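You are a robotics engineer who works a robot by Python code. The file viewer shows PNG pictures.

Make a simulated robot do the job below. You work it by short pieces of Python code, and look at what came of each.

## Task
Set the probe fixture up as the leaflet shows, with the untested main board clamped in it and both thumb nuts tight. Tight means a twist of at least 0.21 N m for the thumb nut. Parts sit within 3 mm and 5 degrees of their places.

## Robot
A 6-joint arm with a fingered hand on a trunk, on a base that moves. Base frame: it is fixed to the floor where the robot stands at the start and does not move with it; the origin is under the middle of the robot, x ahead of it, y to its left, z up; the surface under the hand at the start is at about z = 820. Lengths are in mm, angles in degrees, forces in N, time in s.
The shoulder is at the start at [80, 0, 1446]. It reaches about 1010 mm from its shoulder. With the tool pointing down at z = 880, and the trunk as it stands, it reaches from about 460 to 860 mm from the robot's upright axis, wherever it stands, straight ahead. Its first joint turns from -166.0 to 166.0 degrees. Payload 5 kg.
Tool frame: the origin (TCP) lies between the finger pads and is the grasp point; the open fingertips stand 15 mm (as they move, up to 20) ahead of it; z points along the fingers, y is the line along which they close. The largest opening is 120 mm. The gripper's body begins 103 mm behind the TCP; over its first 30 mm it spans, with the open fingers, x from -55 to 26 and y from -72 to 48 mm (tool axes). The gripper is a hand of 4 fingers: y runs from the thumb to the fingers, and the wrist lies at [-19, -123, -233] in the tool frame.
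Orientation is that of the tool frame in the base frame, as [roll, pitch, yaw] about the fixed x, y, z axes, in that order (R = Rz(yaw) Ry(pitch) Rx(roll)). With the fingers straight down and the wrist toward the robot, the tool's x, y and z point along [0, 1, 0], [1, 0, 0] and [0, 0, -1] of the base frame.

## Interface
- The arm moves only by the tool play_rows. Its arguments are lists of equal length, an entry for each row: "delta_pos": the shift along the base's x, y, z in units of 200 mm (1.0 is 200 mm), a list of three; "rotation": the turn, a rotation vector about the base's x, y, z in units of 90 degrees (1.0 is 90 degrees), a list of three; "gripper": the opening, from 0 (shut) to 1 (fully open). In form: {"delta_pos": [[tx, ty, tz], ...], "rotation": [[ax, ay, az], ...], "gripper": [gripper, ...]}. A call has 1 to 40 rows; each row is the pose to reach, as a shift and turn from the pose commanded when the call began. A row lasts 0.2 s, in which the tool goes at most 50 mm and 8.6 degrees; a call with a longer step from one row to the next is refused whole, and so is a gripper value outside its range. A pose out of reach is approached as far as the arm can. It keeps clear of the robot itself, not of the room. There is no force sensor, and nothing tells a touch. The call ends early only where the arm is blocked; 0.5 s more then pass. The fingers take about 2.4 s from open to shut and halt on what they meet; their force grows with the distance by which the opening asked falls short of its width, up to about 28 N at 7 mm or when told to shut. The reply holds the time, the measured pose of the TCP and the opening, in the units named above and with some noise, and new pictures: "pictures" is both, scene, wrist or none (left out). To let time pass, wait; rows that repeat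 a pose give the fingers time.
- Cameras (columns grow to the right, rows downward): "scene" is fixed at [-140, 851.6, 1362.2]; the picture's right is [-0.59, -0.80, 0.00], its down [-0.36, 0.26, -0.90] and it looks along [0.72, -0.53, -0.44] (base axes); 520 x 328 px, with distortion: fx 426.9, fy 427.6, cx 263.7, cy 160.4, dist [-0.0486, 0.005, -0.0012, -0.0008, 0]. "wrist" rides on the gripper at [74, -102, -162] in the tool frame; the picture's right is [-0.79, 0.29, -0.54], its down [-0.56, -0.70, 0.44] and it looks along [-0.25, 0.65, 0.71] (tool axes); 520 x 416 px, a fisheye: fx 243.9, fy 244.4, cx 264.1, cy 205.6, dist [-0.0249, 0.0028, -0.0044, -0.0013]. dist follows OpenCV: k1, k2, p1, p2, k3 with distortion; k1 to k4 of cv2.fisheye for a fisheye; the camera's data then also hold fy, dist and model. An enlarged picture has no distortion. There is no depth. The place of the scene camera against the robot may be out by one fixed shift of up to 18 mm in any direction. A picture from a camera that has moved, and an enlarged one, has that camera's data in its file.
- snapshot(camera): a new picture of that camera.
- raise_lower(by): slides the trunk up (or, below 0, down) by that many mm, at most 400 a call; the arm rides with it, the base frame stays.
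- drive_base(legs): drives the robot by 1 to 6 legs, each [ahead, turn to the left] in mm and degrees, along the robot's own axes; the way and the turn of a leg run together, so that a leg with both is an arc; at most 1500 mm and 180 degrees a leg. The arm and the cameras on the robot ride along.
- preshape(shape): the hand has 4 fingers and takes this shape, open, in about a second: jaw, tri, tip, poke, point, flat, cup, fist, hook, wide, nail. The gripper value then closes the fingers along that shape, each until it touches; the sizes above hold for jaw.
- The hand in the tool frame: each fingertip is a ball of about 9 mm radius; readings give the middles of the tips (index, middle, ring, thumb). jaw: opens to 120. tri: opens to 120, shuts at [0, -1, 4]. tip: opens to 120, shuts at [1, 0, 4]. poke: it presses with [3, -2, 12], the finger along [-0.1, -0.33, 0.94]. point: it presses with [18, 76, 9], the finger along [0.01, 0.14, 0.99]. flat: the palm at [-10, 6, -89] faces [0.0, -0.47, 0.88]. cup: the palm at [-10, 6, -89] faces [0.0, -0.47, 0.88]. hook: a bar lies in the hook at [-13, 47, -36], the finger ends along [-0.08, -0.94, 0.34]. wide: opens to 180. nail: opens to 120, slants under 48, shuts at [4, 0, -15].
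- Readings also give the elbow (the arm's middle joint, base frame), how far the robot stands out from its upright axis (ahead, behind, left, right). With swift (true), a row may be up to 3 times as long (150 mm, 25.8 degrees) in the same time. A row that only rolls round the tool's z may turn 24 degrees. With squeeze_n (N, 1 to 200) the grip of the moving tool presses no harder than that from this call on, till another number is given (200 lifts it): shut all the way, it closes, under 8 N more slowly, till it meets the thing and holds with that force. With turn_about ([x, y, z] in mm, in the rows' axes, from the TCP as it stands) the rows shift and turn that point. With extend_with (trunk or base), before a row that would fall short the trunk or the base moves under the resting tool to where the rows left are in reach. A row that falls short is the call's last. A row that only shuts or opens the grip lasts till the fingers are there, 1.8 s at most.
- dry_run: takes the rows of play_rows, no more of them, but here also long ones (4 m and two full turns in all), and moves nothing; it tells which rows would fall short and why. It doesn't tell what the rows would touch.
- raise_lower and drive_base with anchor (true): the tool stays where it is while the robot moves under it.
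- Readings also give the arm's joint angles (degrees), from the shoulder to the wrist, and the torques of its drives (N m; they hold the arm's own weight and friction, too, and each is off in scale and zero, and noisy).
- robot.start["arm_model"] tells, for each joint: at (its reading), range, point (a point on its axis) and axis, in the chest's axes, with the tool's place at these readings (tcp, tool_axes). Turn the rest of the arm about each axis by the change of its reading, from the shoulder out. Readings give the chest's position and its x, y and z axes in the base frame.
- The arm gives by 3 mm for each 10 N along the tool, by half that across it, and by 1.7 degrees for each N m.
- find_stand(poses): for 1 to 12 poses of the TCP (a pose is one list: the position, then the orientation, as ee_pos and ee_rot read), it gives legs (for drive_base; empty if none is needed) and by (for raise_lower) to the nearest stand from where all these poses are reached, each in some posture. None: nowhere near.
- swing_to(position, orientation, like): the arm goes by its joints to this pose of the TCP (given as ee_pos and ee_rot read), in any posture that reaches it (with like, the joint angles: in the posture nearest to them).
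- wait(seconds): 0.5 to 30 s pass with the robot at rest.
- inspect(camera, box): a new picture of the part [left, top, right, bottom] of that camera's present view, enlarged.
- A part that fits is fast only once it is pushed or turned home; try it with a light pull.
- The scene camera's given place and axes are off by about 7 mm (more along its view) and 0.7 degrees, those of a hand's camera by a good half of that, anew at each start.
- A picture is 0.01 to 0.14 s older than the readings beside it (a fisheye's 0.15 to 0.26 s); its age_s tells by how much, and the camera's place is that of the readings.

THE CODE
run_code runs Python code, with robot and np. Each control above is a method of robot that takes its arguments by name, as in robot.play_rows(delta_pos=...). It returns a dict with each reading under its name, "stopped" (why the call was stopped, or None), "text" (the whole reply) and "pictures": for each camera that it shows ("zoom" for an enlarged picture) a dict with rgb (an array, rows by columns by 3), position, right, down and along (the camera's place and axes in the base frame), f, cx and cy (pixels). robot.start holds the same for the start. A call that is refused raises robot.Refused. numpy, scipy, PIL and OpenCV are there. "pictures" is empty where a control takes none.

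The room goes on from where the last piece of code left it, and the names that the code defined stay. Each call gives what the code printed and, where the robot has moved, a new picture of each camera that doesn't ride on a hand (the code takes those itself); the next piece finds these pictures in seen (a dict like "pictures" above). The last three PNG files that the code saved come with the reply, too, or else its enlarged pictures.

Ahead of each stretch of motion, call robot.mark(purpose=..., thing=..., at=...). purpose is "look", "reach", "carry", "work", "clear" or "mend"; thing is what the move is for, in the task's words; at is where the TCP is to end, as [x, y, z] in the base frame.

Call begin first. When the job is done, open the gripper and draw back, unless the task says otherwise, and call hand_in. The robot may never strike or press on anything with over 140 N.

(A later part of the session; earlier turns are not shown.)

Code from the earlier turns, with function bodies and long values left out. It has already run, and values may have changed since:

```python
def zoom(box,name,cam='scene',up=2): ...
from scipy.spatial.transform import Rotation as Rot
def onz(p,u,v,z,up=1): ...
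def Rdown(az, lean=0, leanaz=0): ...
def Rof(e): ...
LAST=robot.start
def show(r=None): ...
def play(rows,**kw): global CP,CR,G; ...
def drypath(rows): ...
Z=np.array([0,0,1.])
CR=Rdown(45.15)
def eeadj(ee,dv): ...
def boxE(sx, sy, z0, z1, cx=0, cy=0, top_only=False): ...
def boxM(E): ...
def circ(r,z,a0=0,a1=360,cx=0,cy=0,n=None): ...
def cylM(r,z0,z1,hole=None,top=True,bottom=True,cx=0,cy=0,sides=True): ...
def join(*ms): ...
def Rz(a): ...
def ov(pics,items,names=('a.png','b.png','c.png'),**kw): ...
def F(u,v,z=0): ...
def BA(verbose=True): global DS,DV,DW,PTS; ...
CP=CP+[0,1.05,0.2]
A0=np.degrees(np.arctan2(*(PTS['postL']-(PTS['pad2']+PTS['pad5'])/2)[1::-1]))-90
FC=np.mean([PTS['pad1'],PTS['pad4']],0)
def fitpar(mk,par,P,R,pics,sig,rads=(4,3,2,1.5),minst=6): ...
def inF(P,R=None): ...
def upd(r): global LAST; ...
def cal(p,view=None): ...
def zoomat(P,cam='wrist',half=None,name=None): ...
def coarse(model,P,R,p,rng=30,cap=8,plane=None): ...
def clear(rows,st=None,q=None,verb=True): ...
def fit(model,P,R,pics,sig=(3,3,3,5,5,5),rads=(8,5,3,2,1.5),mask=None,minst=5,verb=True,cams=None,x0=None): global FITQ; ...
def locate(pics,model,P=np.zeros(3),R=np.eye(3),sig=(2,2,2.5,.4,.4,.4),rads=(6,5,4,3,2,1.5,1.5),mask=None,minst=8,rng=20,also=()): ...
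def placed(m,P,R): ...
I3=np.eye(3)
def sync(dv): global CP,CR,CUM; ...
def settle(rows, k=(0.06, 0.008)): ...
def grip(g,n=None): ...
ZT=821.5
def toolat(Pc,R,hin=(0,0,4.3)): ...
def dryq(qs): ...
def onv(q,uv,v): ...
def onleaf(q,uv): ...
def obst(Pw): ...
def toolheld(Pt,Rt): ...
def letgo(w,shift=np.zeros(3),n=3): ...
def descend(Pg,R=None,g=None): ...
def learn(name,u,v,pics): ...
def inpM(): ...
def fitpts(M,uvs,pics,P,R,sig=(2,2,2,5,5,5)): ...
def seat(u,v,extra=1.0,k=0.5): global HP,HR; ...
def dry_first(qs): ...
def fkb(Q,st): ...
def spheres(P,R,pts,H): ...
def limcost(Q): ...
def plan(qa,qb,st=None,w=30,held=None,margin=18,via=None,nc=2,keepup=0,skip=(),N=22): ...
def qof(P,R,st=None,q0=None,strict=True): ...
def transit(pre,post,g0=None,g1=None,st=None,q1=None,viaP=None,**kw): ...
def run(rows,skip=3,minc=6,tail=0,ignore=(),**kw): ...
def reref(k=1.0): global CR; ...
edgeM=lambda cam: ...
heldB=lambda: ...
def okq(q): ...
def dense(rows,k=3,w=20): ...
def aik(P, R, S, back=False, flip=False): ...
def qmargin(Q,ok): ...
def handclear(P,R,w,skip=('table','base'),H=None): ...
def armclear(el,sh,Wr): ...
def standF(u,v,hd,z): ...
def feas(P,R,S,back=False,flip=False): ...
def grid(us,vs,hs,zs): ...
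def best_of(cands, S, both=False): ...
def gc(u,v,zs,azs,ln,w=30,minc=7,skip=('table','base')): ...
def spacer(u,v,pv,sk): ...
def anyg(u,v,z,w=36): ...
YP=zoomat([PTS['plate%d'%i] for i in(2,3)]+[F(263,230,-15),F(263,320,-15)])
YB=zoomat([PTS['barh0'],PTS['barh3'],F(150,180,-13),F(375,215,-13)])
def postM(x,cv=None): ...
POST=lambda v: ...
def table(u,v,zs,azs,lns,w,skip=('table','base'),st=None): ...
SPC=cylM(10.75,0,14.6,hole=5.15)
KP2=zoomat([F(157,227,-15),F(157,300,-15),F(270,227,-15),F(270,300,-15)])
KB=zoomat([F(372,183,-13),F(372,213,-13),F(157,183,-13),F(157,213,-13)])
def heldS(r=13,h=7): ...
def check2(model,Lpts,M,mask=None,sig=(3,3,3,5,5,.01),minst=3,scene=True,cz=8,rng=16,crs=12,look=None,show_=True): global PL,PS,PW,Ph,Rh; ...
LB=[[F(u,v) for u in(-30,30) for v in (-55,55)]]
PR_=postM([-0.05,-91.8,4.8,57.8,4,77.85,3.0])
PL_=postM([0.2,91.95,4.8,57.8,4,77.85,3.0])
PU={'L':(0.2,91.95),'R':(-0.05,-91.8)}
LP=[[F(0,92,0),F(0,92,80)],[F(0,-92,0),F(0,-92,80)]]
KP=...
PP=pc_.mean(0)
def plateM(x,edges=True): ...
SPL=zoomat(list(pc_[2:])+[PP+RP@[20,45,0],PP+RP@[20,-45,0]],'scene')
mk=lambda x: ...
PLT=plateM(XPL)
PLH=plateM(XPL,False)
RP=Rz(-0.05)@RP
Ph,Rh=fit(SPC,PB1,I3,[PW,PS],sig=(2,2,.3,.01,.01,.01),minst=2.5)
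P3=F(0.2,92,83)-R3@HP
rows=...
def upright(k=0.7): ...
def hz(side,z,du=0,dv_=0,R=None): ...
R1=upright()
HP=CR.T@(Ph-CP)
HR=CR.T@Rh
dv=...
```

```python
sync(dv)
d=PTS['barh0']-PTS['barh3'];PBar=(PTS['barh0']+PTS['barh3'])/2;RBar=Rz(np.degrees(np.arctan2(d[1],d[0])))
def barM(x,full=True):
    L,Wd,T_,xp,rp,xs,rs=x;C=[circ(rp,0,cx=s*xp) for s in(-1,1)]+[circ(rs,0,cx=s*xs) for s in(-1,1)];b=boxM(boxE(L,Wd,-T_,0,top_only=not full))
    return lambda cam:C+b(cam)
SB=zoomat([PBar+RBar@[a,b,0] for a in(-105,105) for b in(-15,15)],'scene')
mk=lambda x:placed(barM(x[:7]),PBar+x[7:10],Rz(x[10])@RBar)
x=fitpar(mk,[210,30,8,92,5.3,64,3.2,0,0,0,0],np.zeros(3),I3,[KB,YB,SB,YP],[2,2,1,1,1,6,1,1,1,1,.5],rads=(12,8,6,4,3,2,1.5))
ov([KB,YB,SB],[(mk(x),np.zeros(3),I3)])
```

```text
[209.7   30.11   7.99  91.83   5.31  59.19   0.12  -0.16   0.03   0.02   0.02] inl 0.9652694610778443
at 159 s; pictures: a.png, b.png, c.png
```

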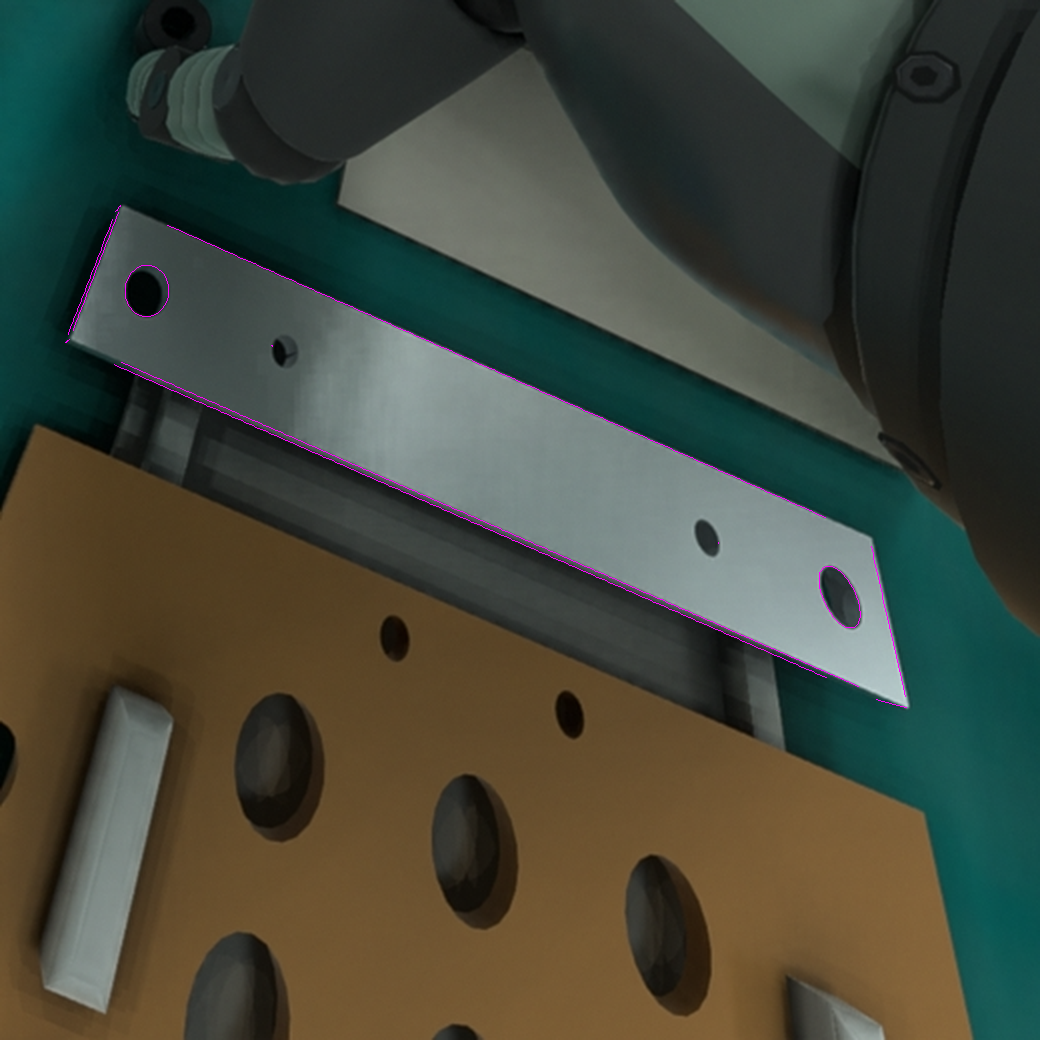

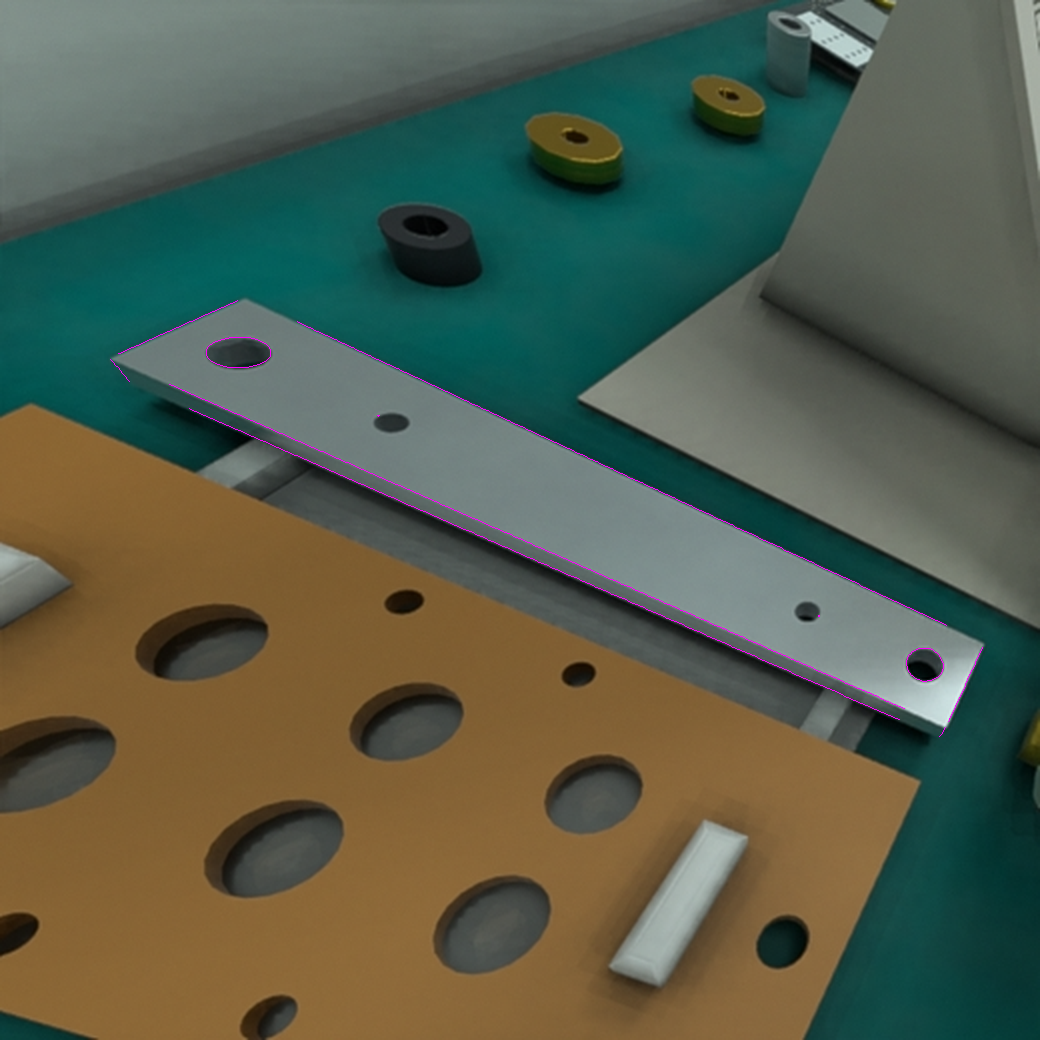

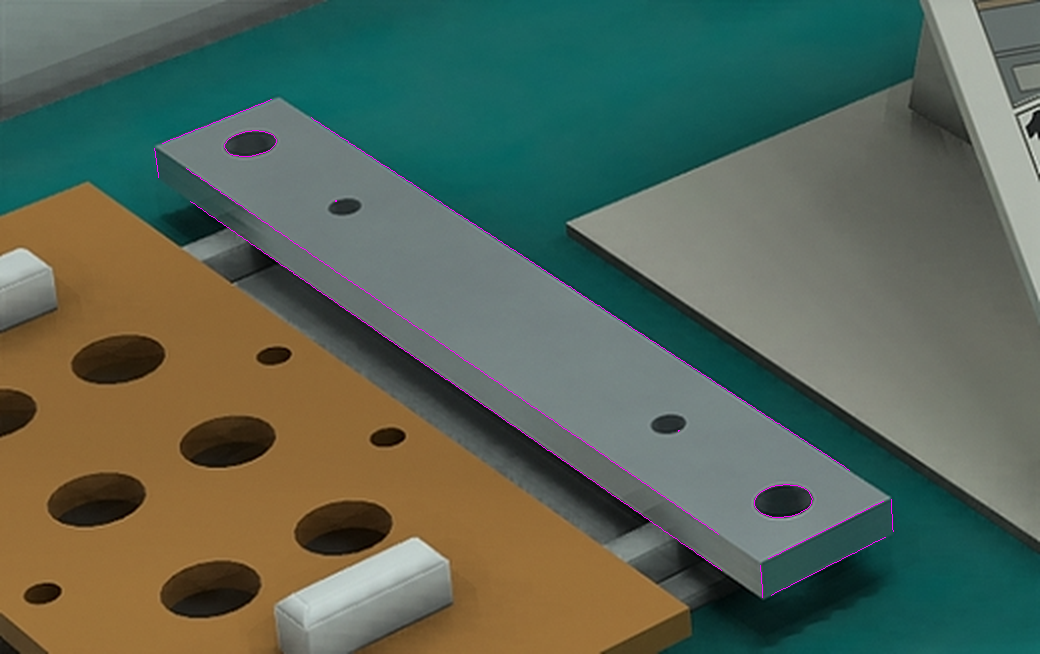

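```python
x0=x.copy();x0[5]=56;x0[6]=3.2
x=fitpar(mk,x0,np.zeros(3),I3,[KB,YB,SB,YP],[2,2,1,1,1,2,.3,1,1,1,.5],rads=(6,4,3,2,1.5))
XBAR=[210,30,8,91.9,5.3,x[5],x[6]];PBar=PBar+x[7:10];RBar=Rz(x[10])@RBar;BAR=barM(XBAR);print(inF(PBar,RBar),RP.T@(PBar-PP))
ov([KB],[(BAR,PBar,RBar)])
# stand under the plate
for nm,uv in dict(corner=(443,590),c2=(440,570),rail=(422,545),railtop=(422,520)).items(): print(nm,[np.round(RP.T@(onz(cal(SPL),*uv,ZT+z,2)-PP),1) for z in(0,4,12)])
azp=np.degrees(np.arctan2(RP[1,0],RP[0,0]))
for ln in (0,):
    R=Rdown(azp-90);print([ (qof(toolat(PP+z*Z,R),R,strict=False).round()) for z in(-3,20,40)])
    R=Rdown(A0);print([ (qof(toolat(F(0,0,z),R),R,strict=False).round()) for z in(17,60,90)])
```

```text
[209.7   30.11   8.    91.83   5.31  55.9    3.24  -0.15   0.04   0.02   0.02] inl 0.967463288223438
uvz [264.48 198.   -13.19] rot [0.   0.   1.24] [ -0.18 -75.96   2.05]
corner [array([-85.1,  44.9, -18.1]), array([-89.8,  47.3, -14.1]), array([-99.4,  52.1,  -6.1])]
c2 [array([-79.7,  42.2, -18.1]), array([-84.5,  44.7, -14.1]), array([-94.1,  49.5,  -6.1])]
rail [array([-71. ,  40.8, -18.1]), array([-75.9,  43.2, -14.1]), array([-85.6,  48. ,  -6.1])]
railtop [array([-64.6,  36.9, -18.1]), array([-69.5,  39.3, -14.1]), array([-79.3,  44.2,  -6.1])]
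[array([ 45.,  45.,   0.,  34., -32., -97., 120.]), array([  45.,   43.,    0.,   41.,  -33., -102.,  116.]), array([  45.,   42.,    0.,   46.,  -33., -105.,  114.])]
[array([102., -22.,   0., 129.,  17., -73., -28.]), array([102., -21.,   0., 135.,  16., -81., -25.]), array([102., -19.,   0., 139.,  16., -87., -24.])]
at 159 s; pictures: a.png
```

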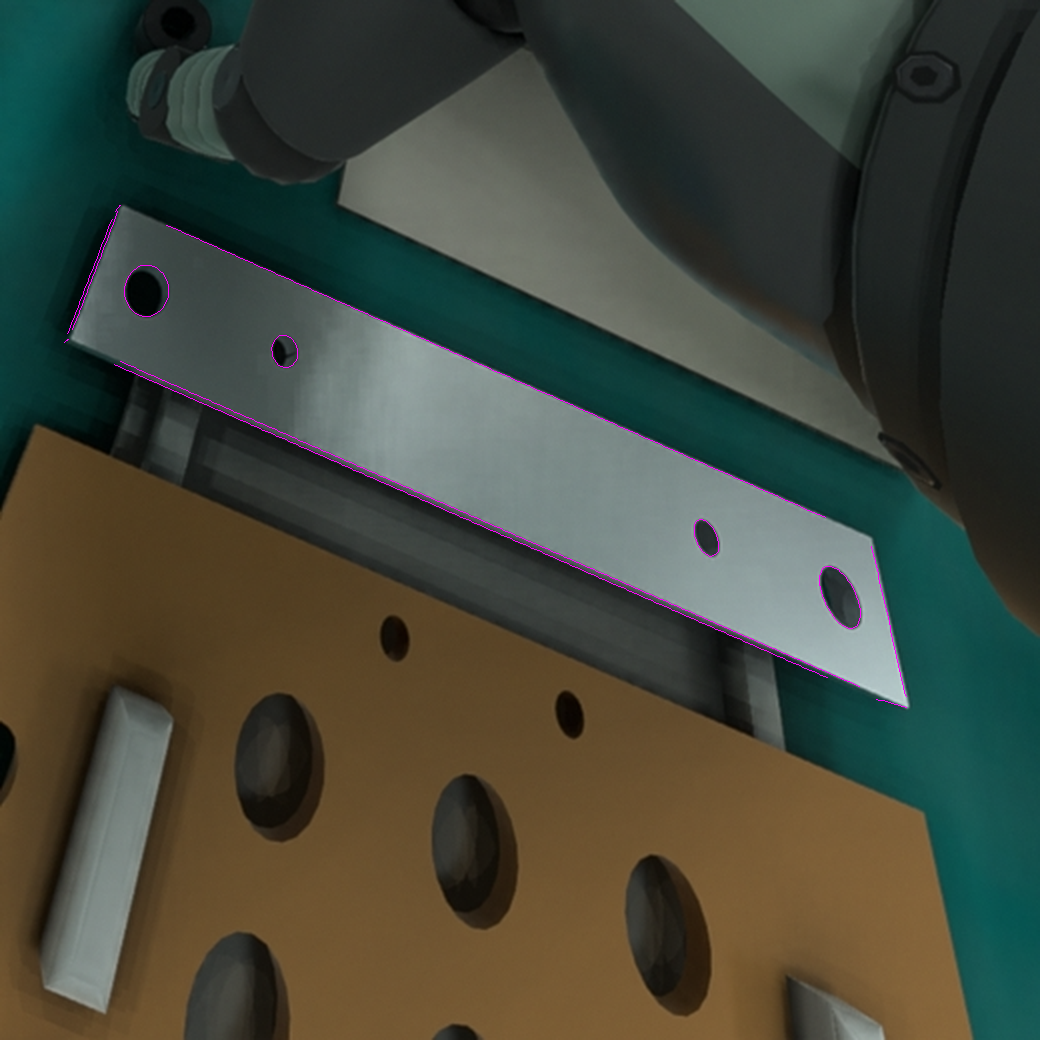

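```python
robot.mark(purpose='clear',thing='black spacer',at=[float(x) for x in CP+85*Z])
grip(26/120)
Rg=Rdown(azp-90);Pg=toolat(PP-3*Z,Rg,(0,0,4.0))
pre=[(CP+60*Z,CR,27/120,30),(CP+90*Z,CR,27/120,35)]
rows=settle(transit(pre,[(Pg+50*Z,Rg,1,30),(Pg+30*Z,Rg,1,18)],27/120,1,viaP=[(F(70,190,140),Rdown(A0-35,15,A0+55)),(F(200,280,100),Rdown(A0-70,8,A0+20))],N=34,margin=22,w=60))
t=drypath(rows);print(len(rows),t);D=dense(rows,w=14);b=clear(D)[0]
print([handclear(P,R,g*120)['postL'] for P,R,g in D[:24]])
if 'every' in t and min(v[0] for k,v in b.items() if k not in('base',))>6:
    robot.mark(purpose='reach',thing='orange plate',at=[float(x) for x in Pg]);play(rows)
    r=robot.preshape(shape='tri');upd(r);G=1.0;show()
    w_=zoom([0,0,520,416],'a.png','wrist');cal(w_);ov([w_],[(PLT,PP,RP),(BAR,PBar,RBar)])
    PS=zoomat([PP+RP@[a,b,c] for a in(-40,40) for b in(-70,70) for c in(0,40)],'scene',name='b.png')
```

```text
t 160.5 stop None pos [405.9, 352.2, 870.3] err [-1.56 -0.01  0.05] rerr [ 0.2   0.6  -0.14] w 28.7
  q [96.6, -27.9, 0.0, 126.8, 26.9, -64.1, -7.4] tq [-1.93, 2.38, 0.74, 11.47, 0.94, 0.96, 0.1] chest [78.4, 235.3, 1441.6] tips [[1.5, 22.7, 4.4], [-11.1, -4.1, -60.1], [-33.0, -7.5, -66.7], [-0.8, -23.7, 2.8]]
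plan cost 248.3 lim 0.0 len 337.0 {'leaf': 21.8, 'postL': 23.8}
22 every row is in reach
clear {'leaf': (0.6, 38, 2), 'postL': (5.7, 0, 15), 'base': (5.8, 0, 15), 'plate': (23.0, 64, 15), 'bar': (15.3, 65, 0), 'blocks': (18.9, 0, 54)} ikerr 0.0001 qend [  45.   43.    0.   43.  -33. -103.  116.] J6 min -109.0
[5.7, 5.7, 5.8, 5.9, 5.9, 6.0, 6.0, 6.0, 7.1, 8.3, 10.9, 14.4, 15.3, 17.5, 20.9, 25.1, 30.0, 35.3, 41.0, 44.1, 45.8, 48.0, 50.6, 53.7]
at 161 s; pictures: scene
```

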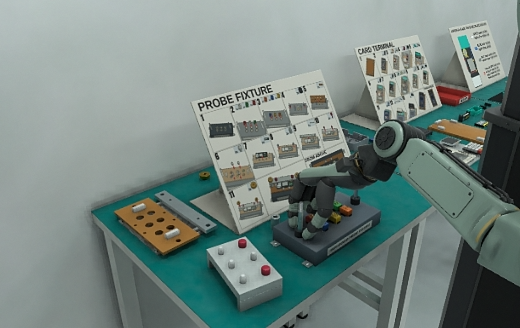

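```python
rows=settle(transit(pre,[(Pg+50*Z,Rg,1,30),(Pg+30*Z,Rg,1,18)],27/120,1,viaP=[(F(60,200,140),Rdown(A0-35,15,A0+55)),(F(170,290,100),Rdown(A0-70,8,A0+20))],N=34,margin=22,w=120))
t=drypath(rows);print(len(rows),t);D=dense(rows,w=14);b=clear(D[10:])[0]
if 'every' in t and min(v[0] for k,v in b.items() if k not in('base',))>8:
    robot.mark(purpose='reach',thing='orange plate',at=[float(x) for x in Pg]);play(rows)
    r=robot.preshape(shape='tri');upd(r);G=1.0;show()
    w_=zoom([0,0,520,416],'a.png','wrist');cal(w_);ov([w_],[(PLT,PP,RP),(BAR,PBar,RBar)])
    PS=zoomat([PP+RP@[a,b,c] for a in(-40,40) for b in(-70,70) for c in(0,40)],'scene',name='b.png')
```

```text
plan cost 260.2 lim 0.0 len 348.0 {'leaf': 21.8}
22 every row is in reach
clear {'leaf': (22.6, 28, 4), 'postL': (12.3, 0, 15), 'plate': (23.0, 54, 15), 'bar': (15.3, 55, 0)} ikerr 0.0001 qend [  45.   43.    0.   43.  -33. -103.  116.] J6 min -110.0
t 165.2 stop None pos [649.5, 563.3, 870.3] err [ 0.24 -0.57 -0.25] rerr [ 0.09  0.11 -0.22] w 115.2
  q [44.7, 42.8, 0.0, 42.8, -32.8, -103.0, 115.9] tq [-1.97, 28.83, 0.79, 9.54, -1.13, -0.73, 0.12] chest [78.5, 235.2, 1441.6] tips [[-0.5, 68.8, 3.0], [-12.0, -3.5, -54.1], [-33.3, -8.4, -65.0], [-0.6, -70.1, 3.0]]
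t 166.2 stop None pos [649.4, 563.2, 870.1] err [ 0.14 -0.67 -0.45] rerr [ 0.09  0.11 -0.12] w 110.4
  q [44.7, 42.7, 0.0, 43.0, -32.9, -103.0, 115.9] tq [-2.1, 29.25, 0.84, 9.68, -1.2, -0.71, 0.14] chest [78.6, 235.3, 1441.6] tips [[11.0, 68.5, 4.0], [-11.0, 61.9, 4.1], [-33.3, -8.4, -65.0], [-0.6, -70.1, 3.0]]
at 169 s; pictures: scene, a.png, b.png
```

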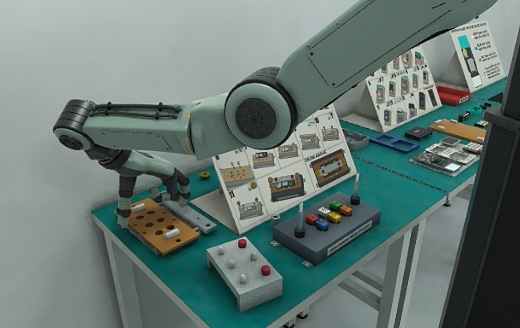

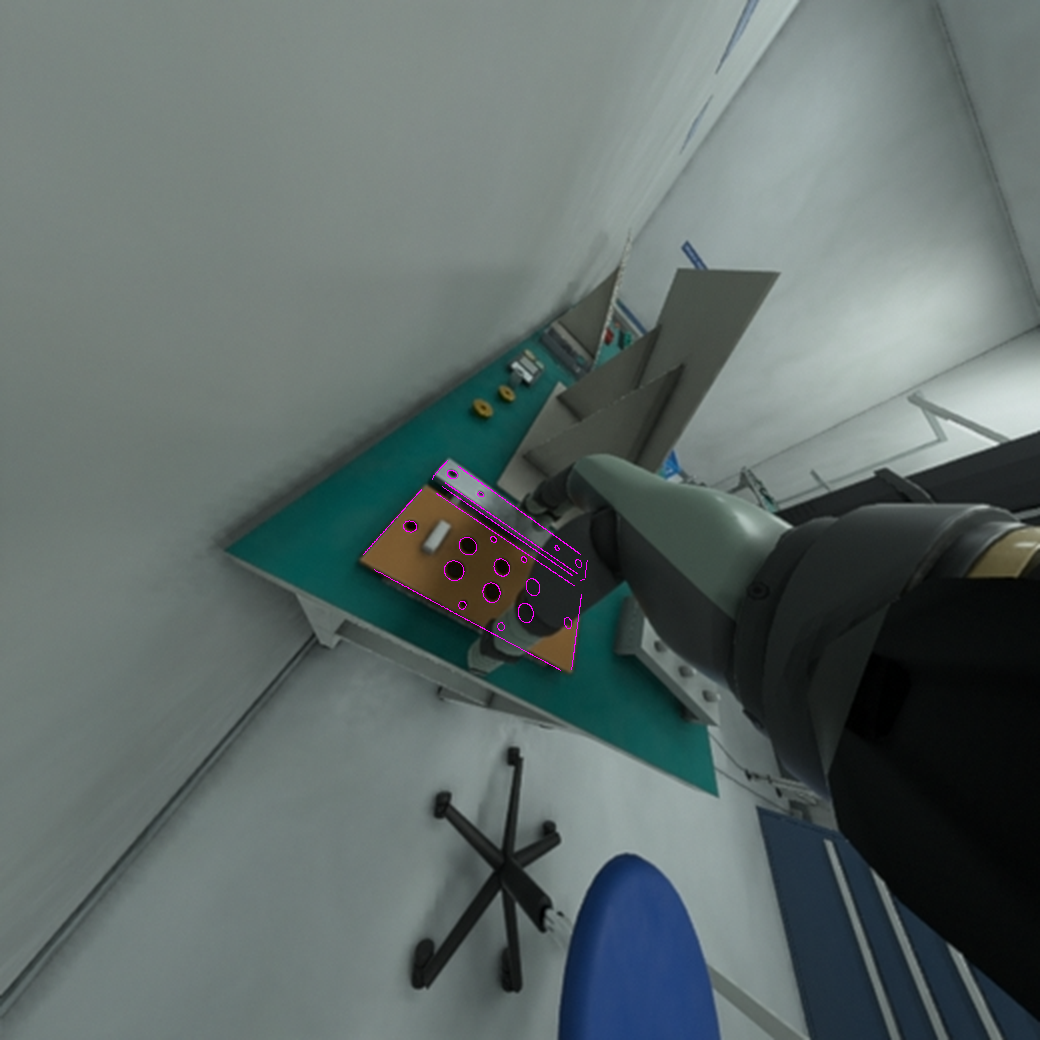

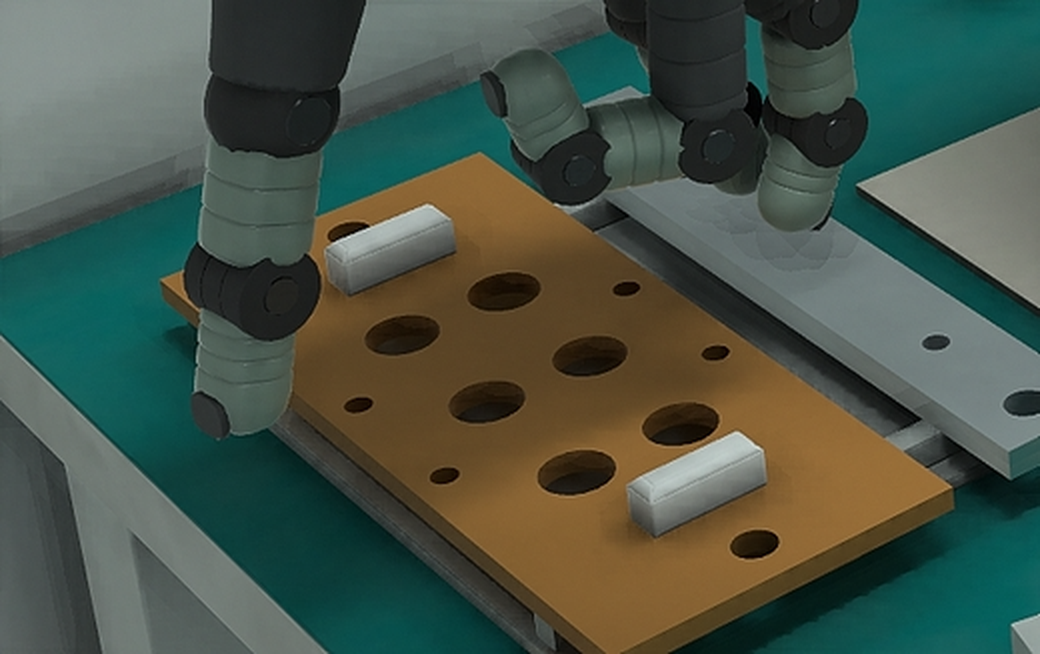

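```python
def locP(P=None,R=None,rng=14):
    global KP,KP2
    P=PP if P is None else P;R=RP if R is None else R
    KP=zoomat([P+R@[a,b,0] for a in(-25,25) for b in(-45,45)]);KP2=zoomat([P+R@[a,b,0] for a in(30,105) for b in(-90,45)])
    return [KP,KP2]
M=join(placed(PLH,PP,RP),placed(BAR,PBar,RBar))
dv=locate(locP(),M,rng=14,minst=4,rads=(6,5,3,2,1.5,1.5));sync(dv)
P1=toolat(PP+RP@[0,-52.8,11],Rg,(0,59.3,4.5))
play(settle([(CP*0.6+P1*0.4,Rg,112/120),(CP*0.25+P1*0.75,Rg,104/120),(CP*0.05+P1*0.95,Rg,100/120),(P1,Rg,100/120)]))
dv=locate(locP(),M,rng=10,minst=4,rads=(6,5,3,2,1.5,1.5));Pe,Re=eeadj((CP,CR),dv)
for t in LAST['fingertips']: print(np.round(RP.T@(Pe+Re@np.array(t)-PP),1))
PS=zoomat([PP+RP@[a,-53,c] for a in(-20,20) for c in(0,20)],'scene');PW=zoomat([PP+RP@[a,-53,c] for a in(-20,20) for c in(0,20)]);PW['dv']=dv
cs=[(Pe+Re@np.array(t),9) for t in LAST['fingertips'][:2]]
ov([PS,PW,KP],[(M,np.zeros(3),I3)],circ=cs)
```

```text
tool true-cmd [ 0.44  1.67 -0.16 -0.03  0.24 -0.34] sd [0.08 0.1  0.21 0.08 0.09 0.06] n [554, 878] inl 0.99
t 174.9 stop None pos [647.9, 568.3, 855.2] err [-0.57 -2.02  0.15] rerr [ 0.55 -0.33  0.38] w 99.1
  q [44.3, 43.4, 0.0, 39.1, -32.3, -99.9, 117.7] tq [-1.84, 28.92, 0.68, 9.52, -1.17, -0.73, 0.14] chest [78.6, 235.3, 1441.6] tips [[11.1, 60.9, 5.0], [-10.6, 59.4, 5.1], [-33.3, -8.4, -65.0], [0.4, -61.3, 2.9]]
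tool true-cmd [ 0.63 -0.01  0.09  0.41 -0.06  0.15] sd [0.06 0.11 0.2  0.08 0.08 0.05] n [509, 891] inl 0.97
[ 11.9 -54.4  10.2]
[ -9.8 -53.   10. ]
[-32.8  14.3  80.6]
[ 0.9 67.7 13.1]
at 175 s; pictures: scene, a.png, b.png, c.png
```

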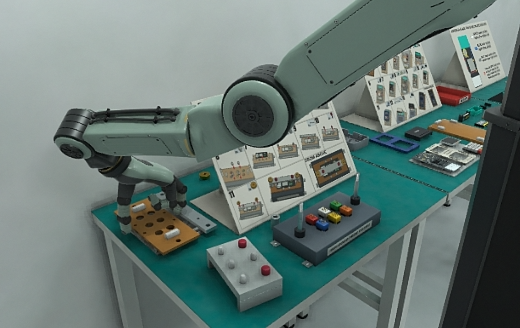

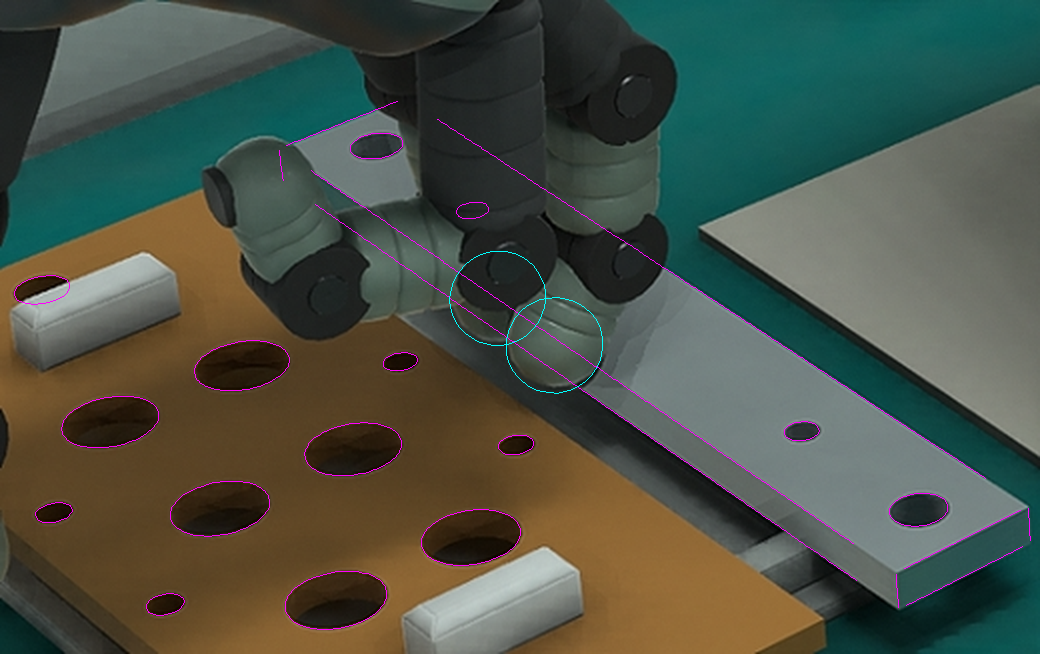

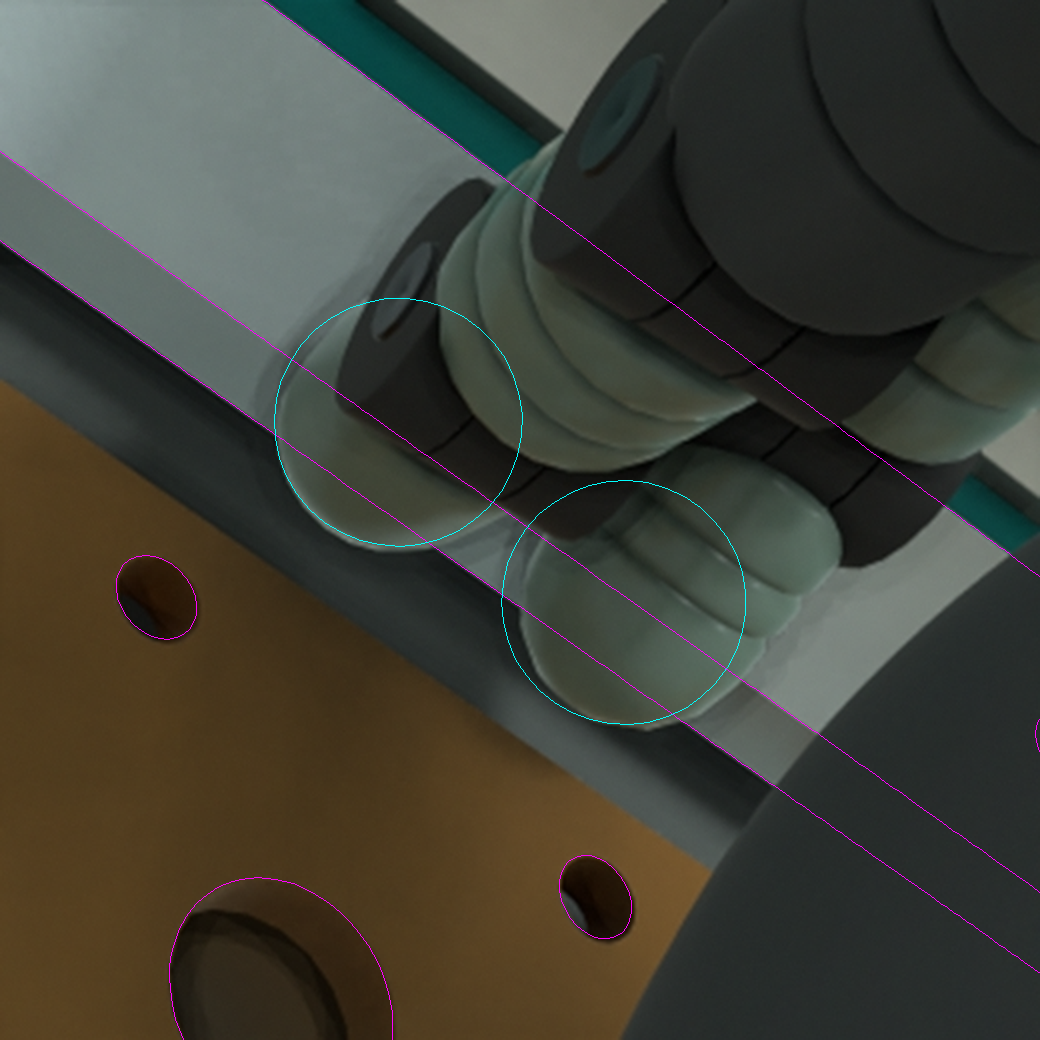

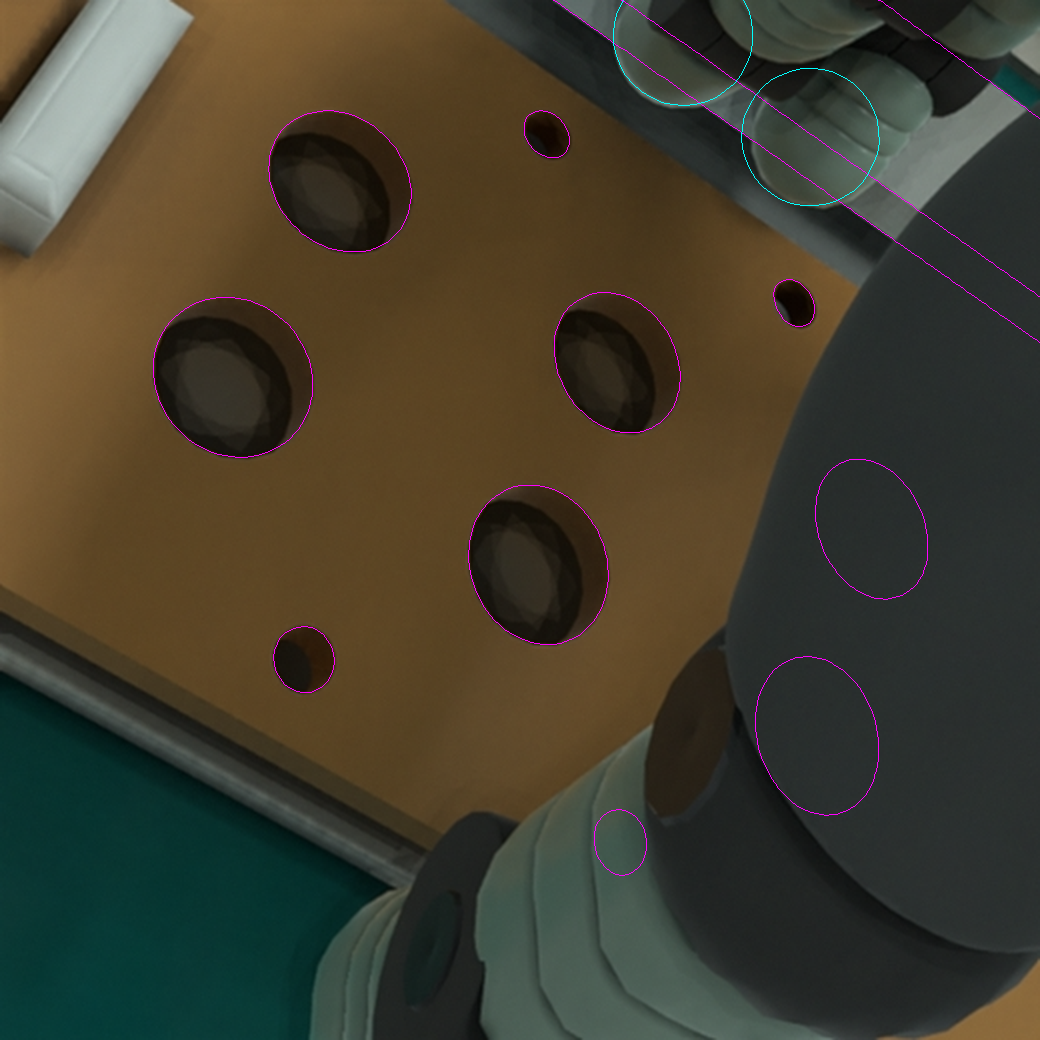

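```python
sync(dv)
R1=Rot.from_rotvec(-np.radians(1.1)*RP[:,0]).as_matrix()@Rdown(azp-90);ft=np.array([0.2,60.1,5.0]);th=np.array([0.4,-61.3,2.9])
print('thumb above fingers',(R1@(th-ft))[2])
at=lambda y,h:(PP+RP@[0.3,y,h]-R1@ft,R1,100/120)
play(settle([at(-52.4,7),at(-52.1,5.3),at(-49,5.1),at(-44.5,5.1),at(-41.2,5.1),at(-43.6,4.5),at(-44.4,0.5),at(-44.4,-3.0)]))
KP,KP2=locP();dv=locate([KP2,zoomat([PBar+RBar@[a,0,0] for a in(20,105)]+[PBar+RBar@[60,20,0]])],placed(BAR,PBar,RBar),rng=10,minst=4,also=[KP],sig=(1,1,1,.3,.3,.3))
PS=zoomat([PP+RP@[a,b,0] for a in(-105,0) for b in(-90,60)],'scene')
P2,R2=fit(PLH,PP+RP@[0,11,0],RP,[KP,KP2,PS],sig=(3,3,.5,.2,.2,4),rads=(14,10,6,4,3,2,1.5),x0=np.r_[coarse(PLH,PP+RP@[0,11,0],RP,KP,rng=30,plane=True)-PP-RP@[0,11,0],0,0,0]);print(inF(P2,R2))
Pe,Re=eeadj((CP,CR),dv)
for t in LAST['fingertips']: print(np.round(R2.T@(Pe+Re@np.array(t)-P2),1))
ov([PS,KP2,KP],[(PLT,P2,R2),(BAR,PBar,RBar)],circ=[(Pe+Re@np.array(LAST['fingertips'][i]),9) for i in(0,1,3)])
```

```text
thumb above fingers -0.23095651186687266
t 177.1 stop None pos [646.4, 578.4, 848.5] err [-1.03 -1.15  8.1 ] rerr [-1.52 -0.7   0.37] w 98.4
  q [42.6, 49.7, 0.0, 24.0, -33.9, -95.0, 123.6] tq [-1.71, 23.5, 0.8, 5.62, 0.61, 0.25, 0.15] chest [75.8, 235.0, 1440.8] tips [[11.1, 58.8, 5.5], [-11.1, 57.8, 3.6], [-33.3, -8.4, -65.0], [0.4, -61.3, 2.9]]
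tool true-cmd [ 1.41 -0.55  0.99 -0.12 -0.16  0.11] sd [0.4  0.68 0.7  0.28 0.2  0.2 ] n [156, 139] inl 0.93
fit d [ 4.76 -5.67 -1.04  0.02 -0.01 -0.18] sd [0.1  0.2  0.21 0.19 0.18 0.19] n [148, 184, 89] inl 0.49
uvz [267.03 278.83 -16.28] rot [ 0.02 -0.01  1.01]
[  8.8 -48.6  -1.3]
[-13.4 -47.7   0.5]
[-36.1  19.9  67.6]
[-2.5 71.5 -1.4]
at 177 s; pictures: scene, a.png, b.png, c.png
```

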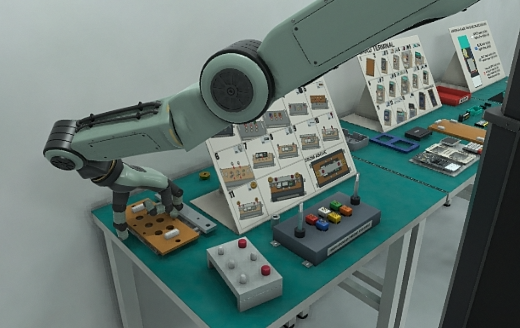

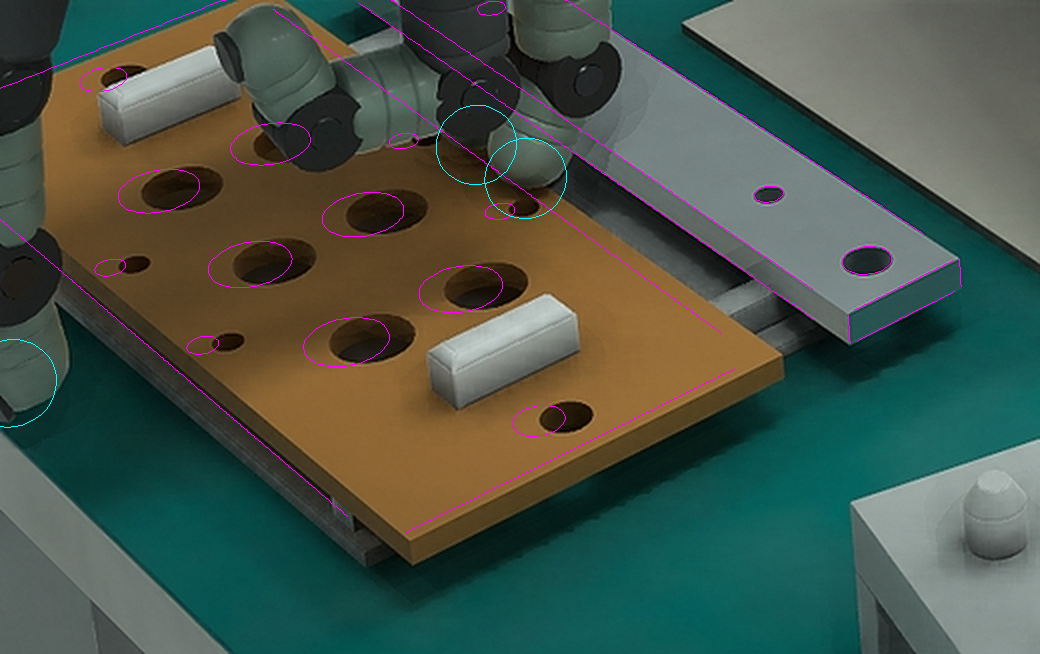

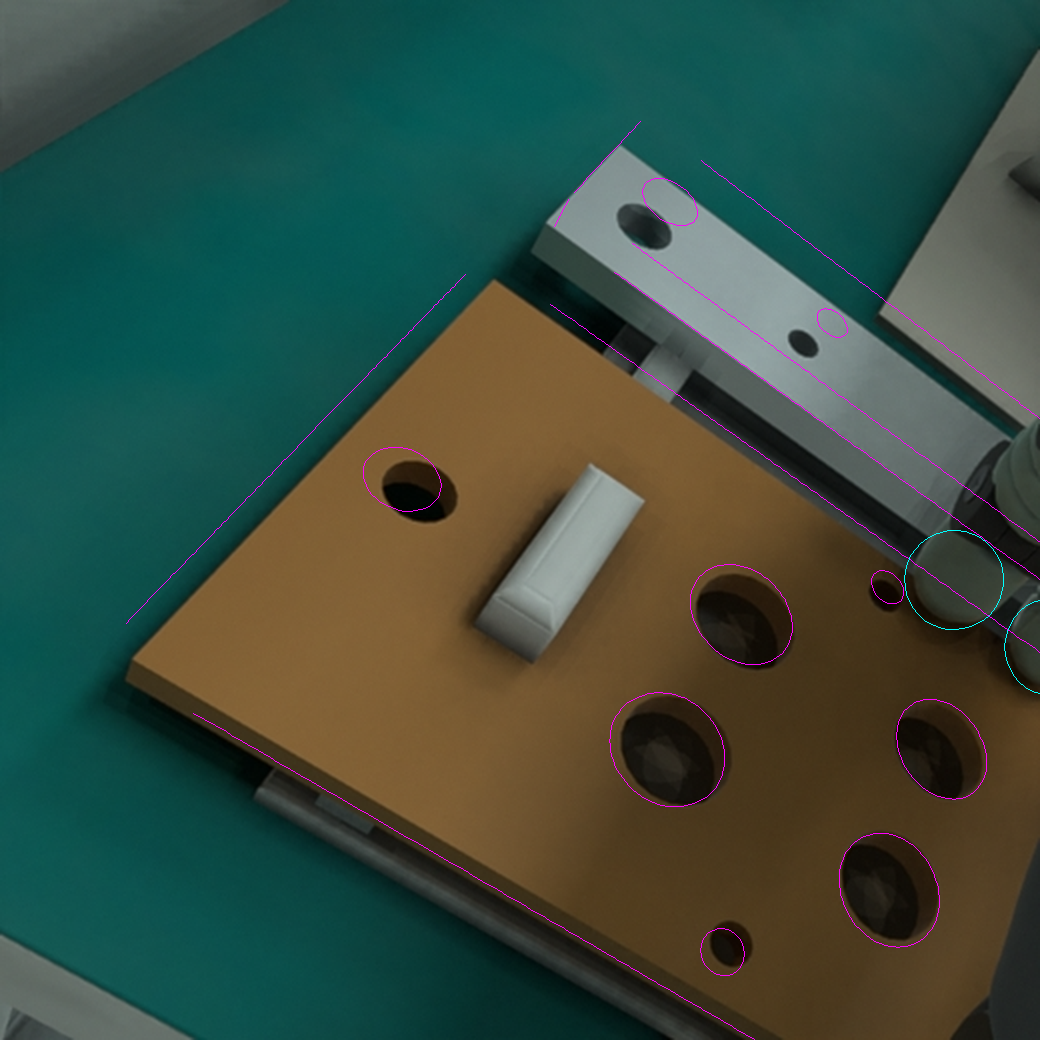

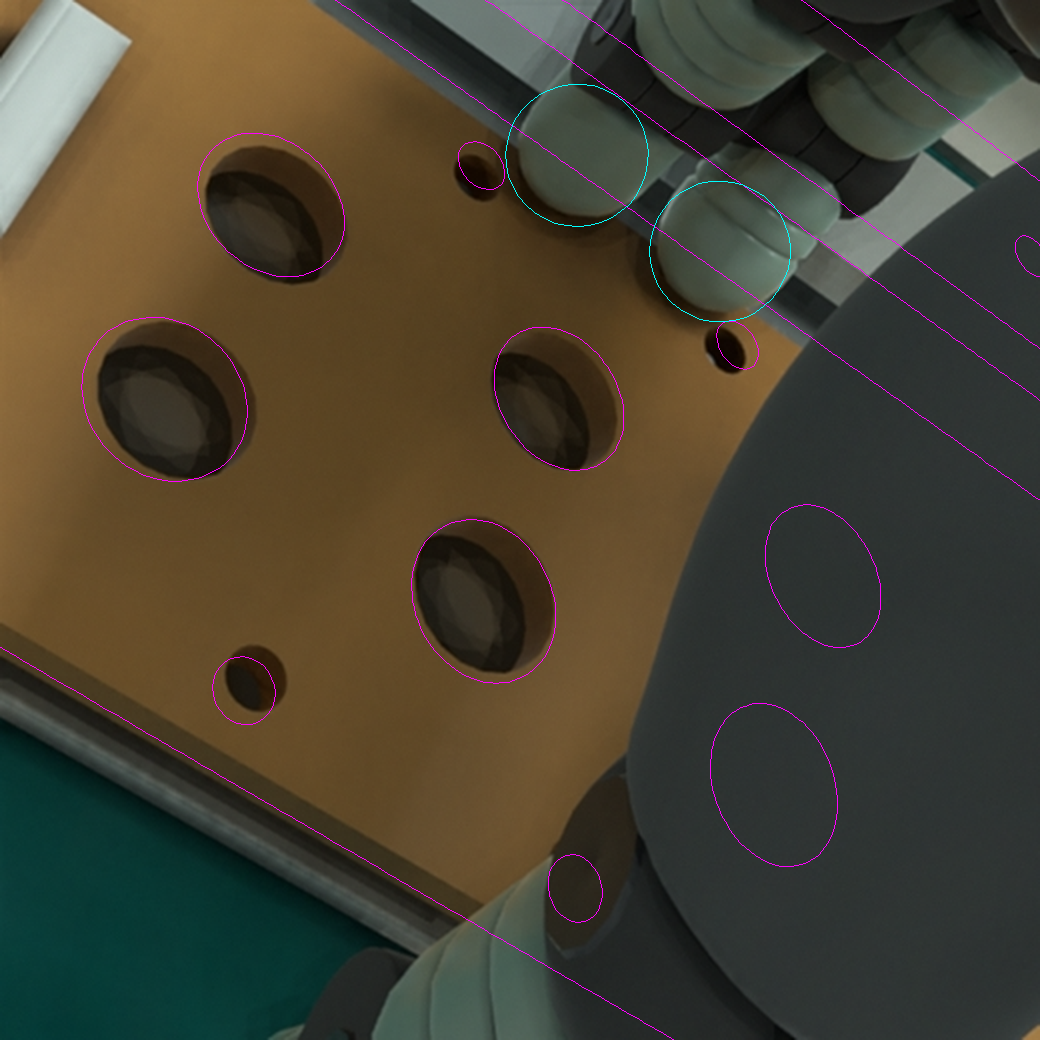

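```python
CPc,CRc=CP.copy(),CR.copy()
for p in (KP,KP2): p['ee']=(np.array(LAST['ee_pos'])+[0.5,1.5,0],Rof(LAST['ee_rot']))
dv=locate([KP,KP2],M,rng=30,minst=4,rads=(12,8,6,5,3,2,1.5,1.5),sig=(3,3,3,1,1,1));Pe,Re=eeadj(KP['ee'],dv)
print('true-cmd',Pe-CP,Rot.from_matrix(Re@CR.T).as_rotvec(degrees=True))
for t in LAST['fingertips']: print(np.round(RP.T@(Pe+Re@np.array(t)-PP),1))
P2,R2=fit(PLH,PP,RP,[PS],sig=(2,2,.3,.1,.1,1));print(inF(P2,R2),inF(PP,RP))
PS2=zoomat([PP+RP@[a,-50,c] for a in(-20,20) for c in(0,20)],'scene')
ov([PS2,KP2,KP],[(PLT,PP,RP),(BAR,PBar,RBar)],circ=[(Pe+Re@np.array(LAST['fingertips'][i]),9) for i in(0,1,3)])
```

```text
tool true-cmd [ 0.09 -1.18  0.17  0.77  0.42 -0.16] sd [0.06 0.15 0.22 0.08 0.08 0.06] n [536, 876] inl 0.95
true-cmd [-0.44 -0.83  8.27] [-0.75 -0.28  0.21]
[ 10.9 -43.9   5.6]
[-11.3 -42.9   7.4]
[-34.   25.4  73.7]
[-0.2 76.2  4.2]
fit d [-0.01  1.09  0.01  0.03 -0.   -0.01] sd [0.42 0.16 0.28 0.09 0.07 0.09] n [594] inl 0.99
uvz [263.2  275.03 -15.23] rot [ 0.03 -0.01  1.17] uvz [263.1  273.95 -15.24] rot [0.   0.   1.18]
at 177 s; pictures: a.png, b.png, c.png
```

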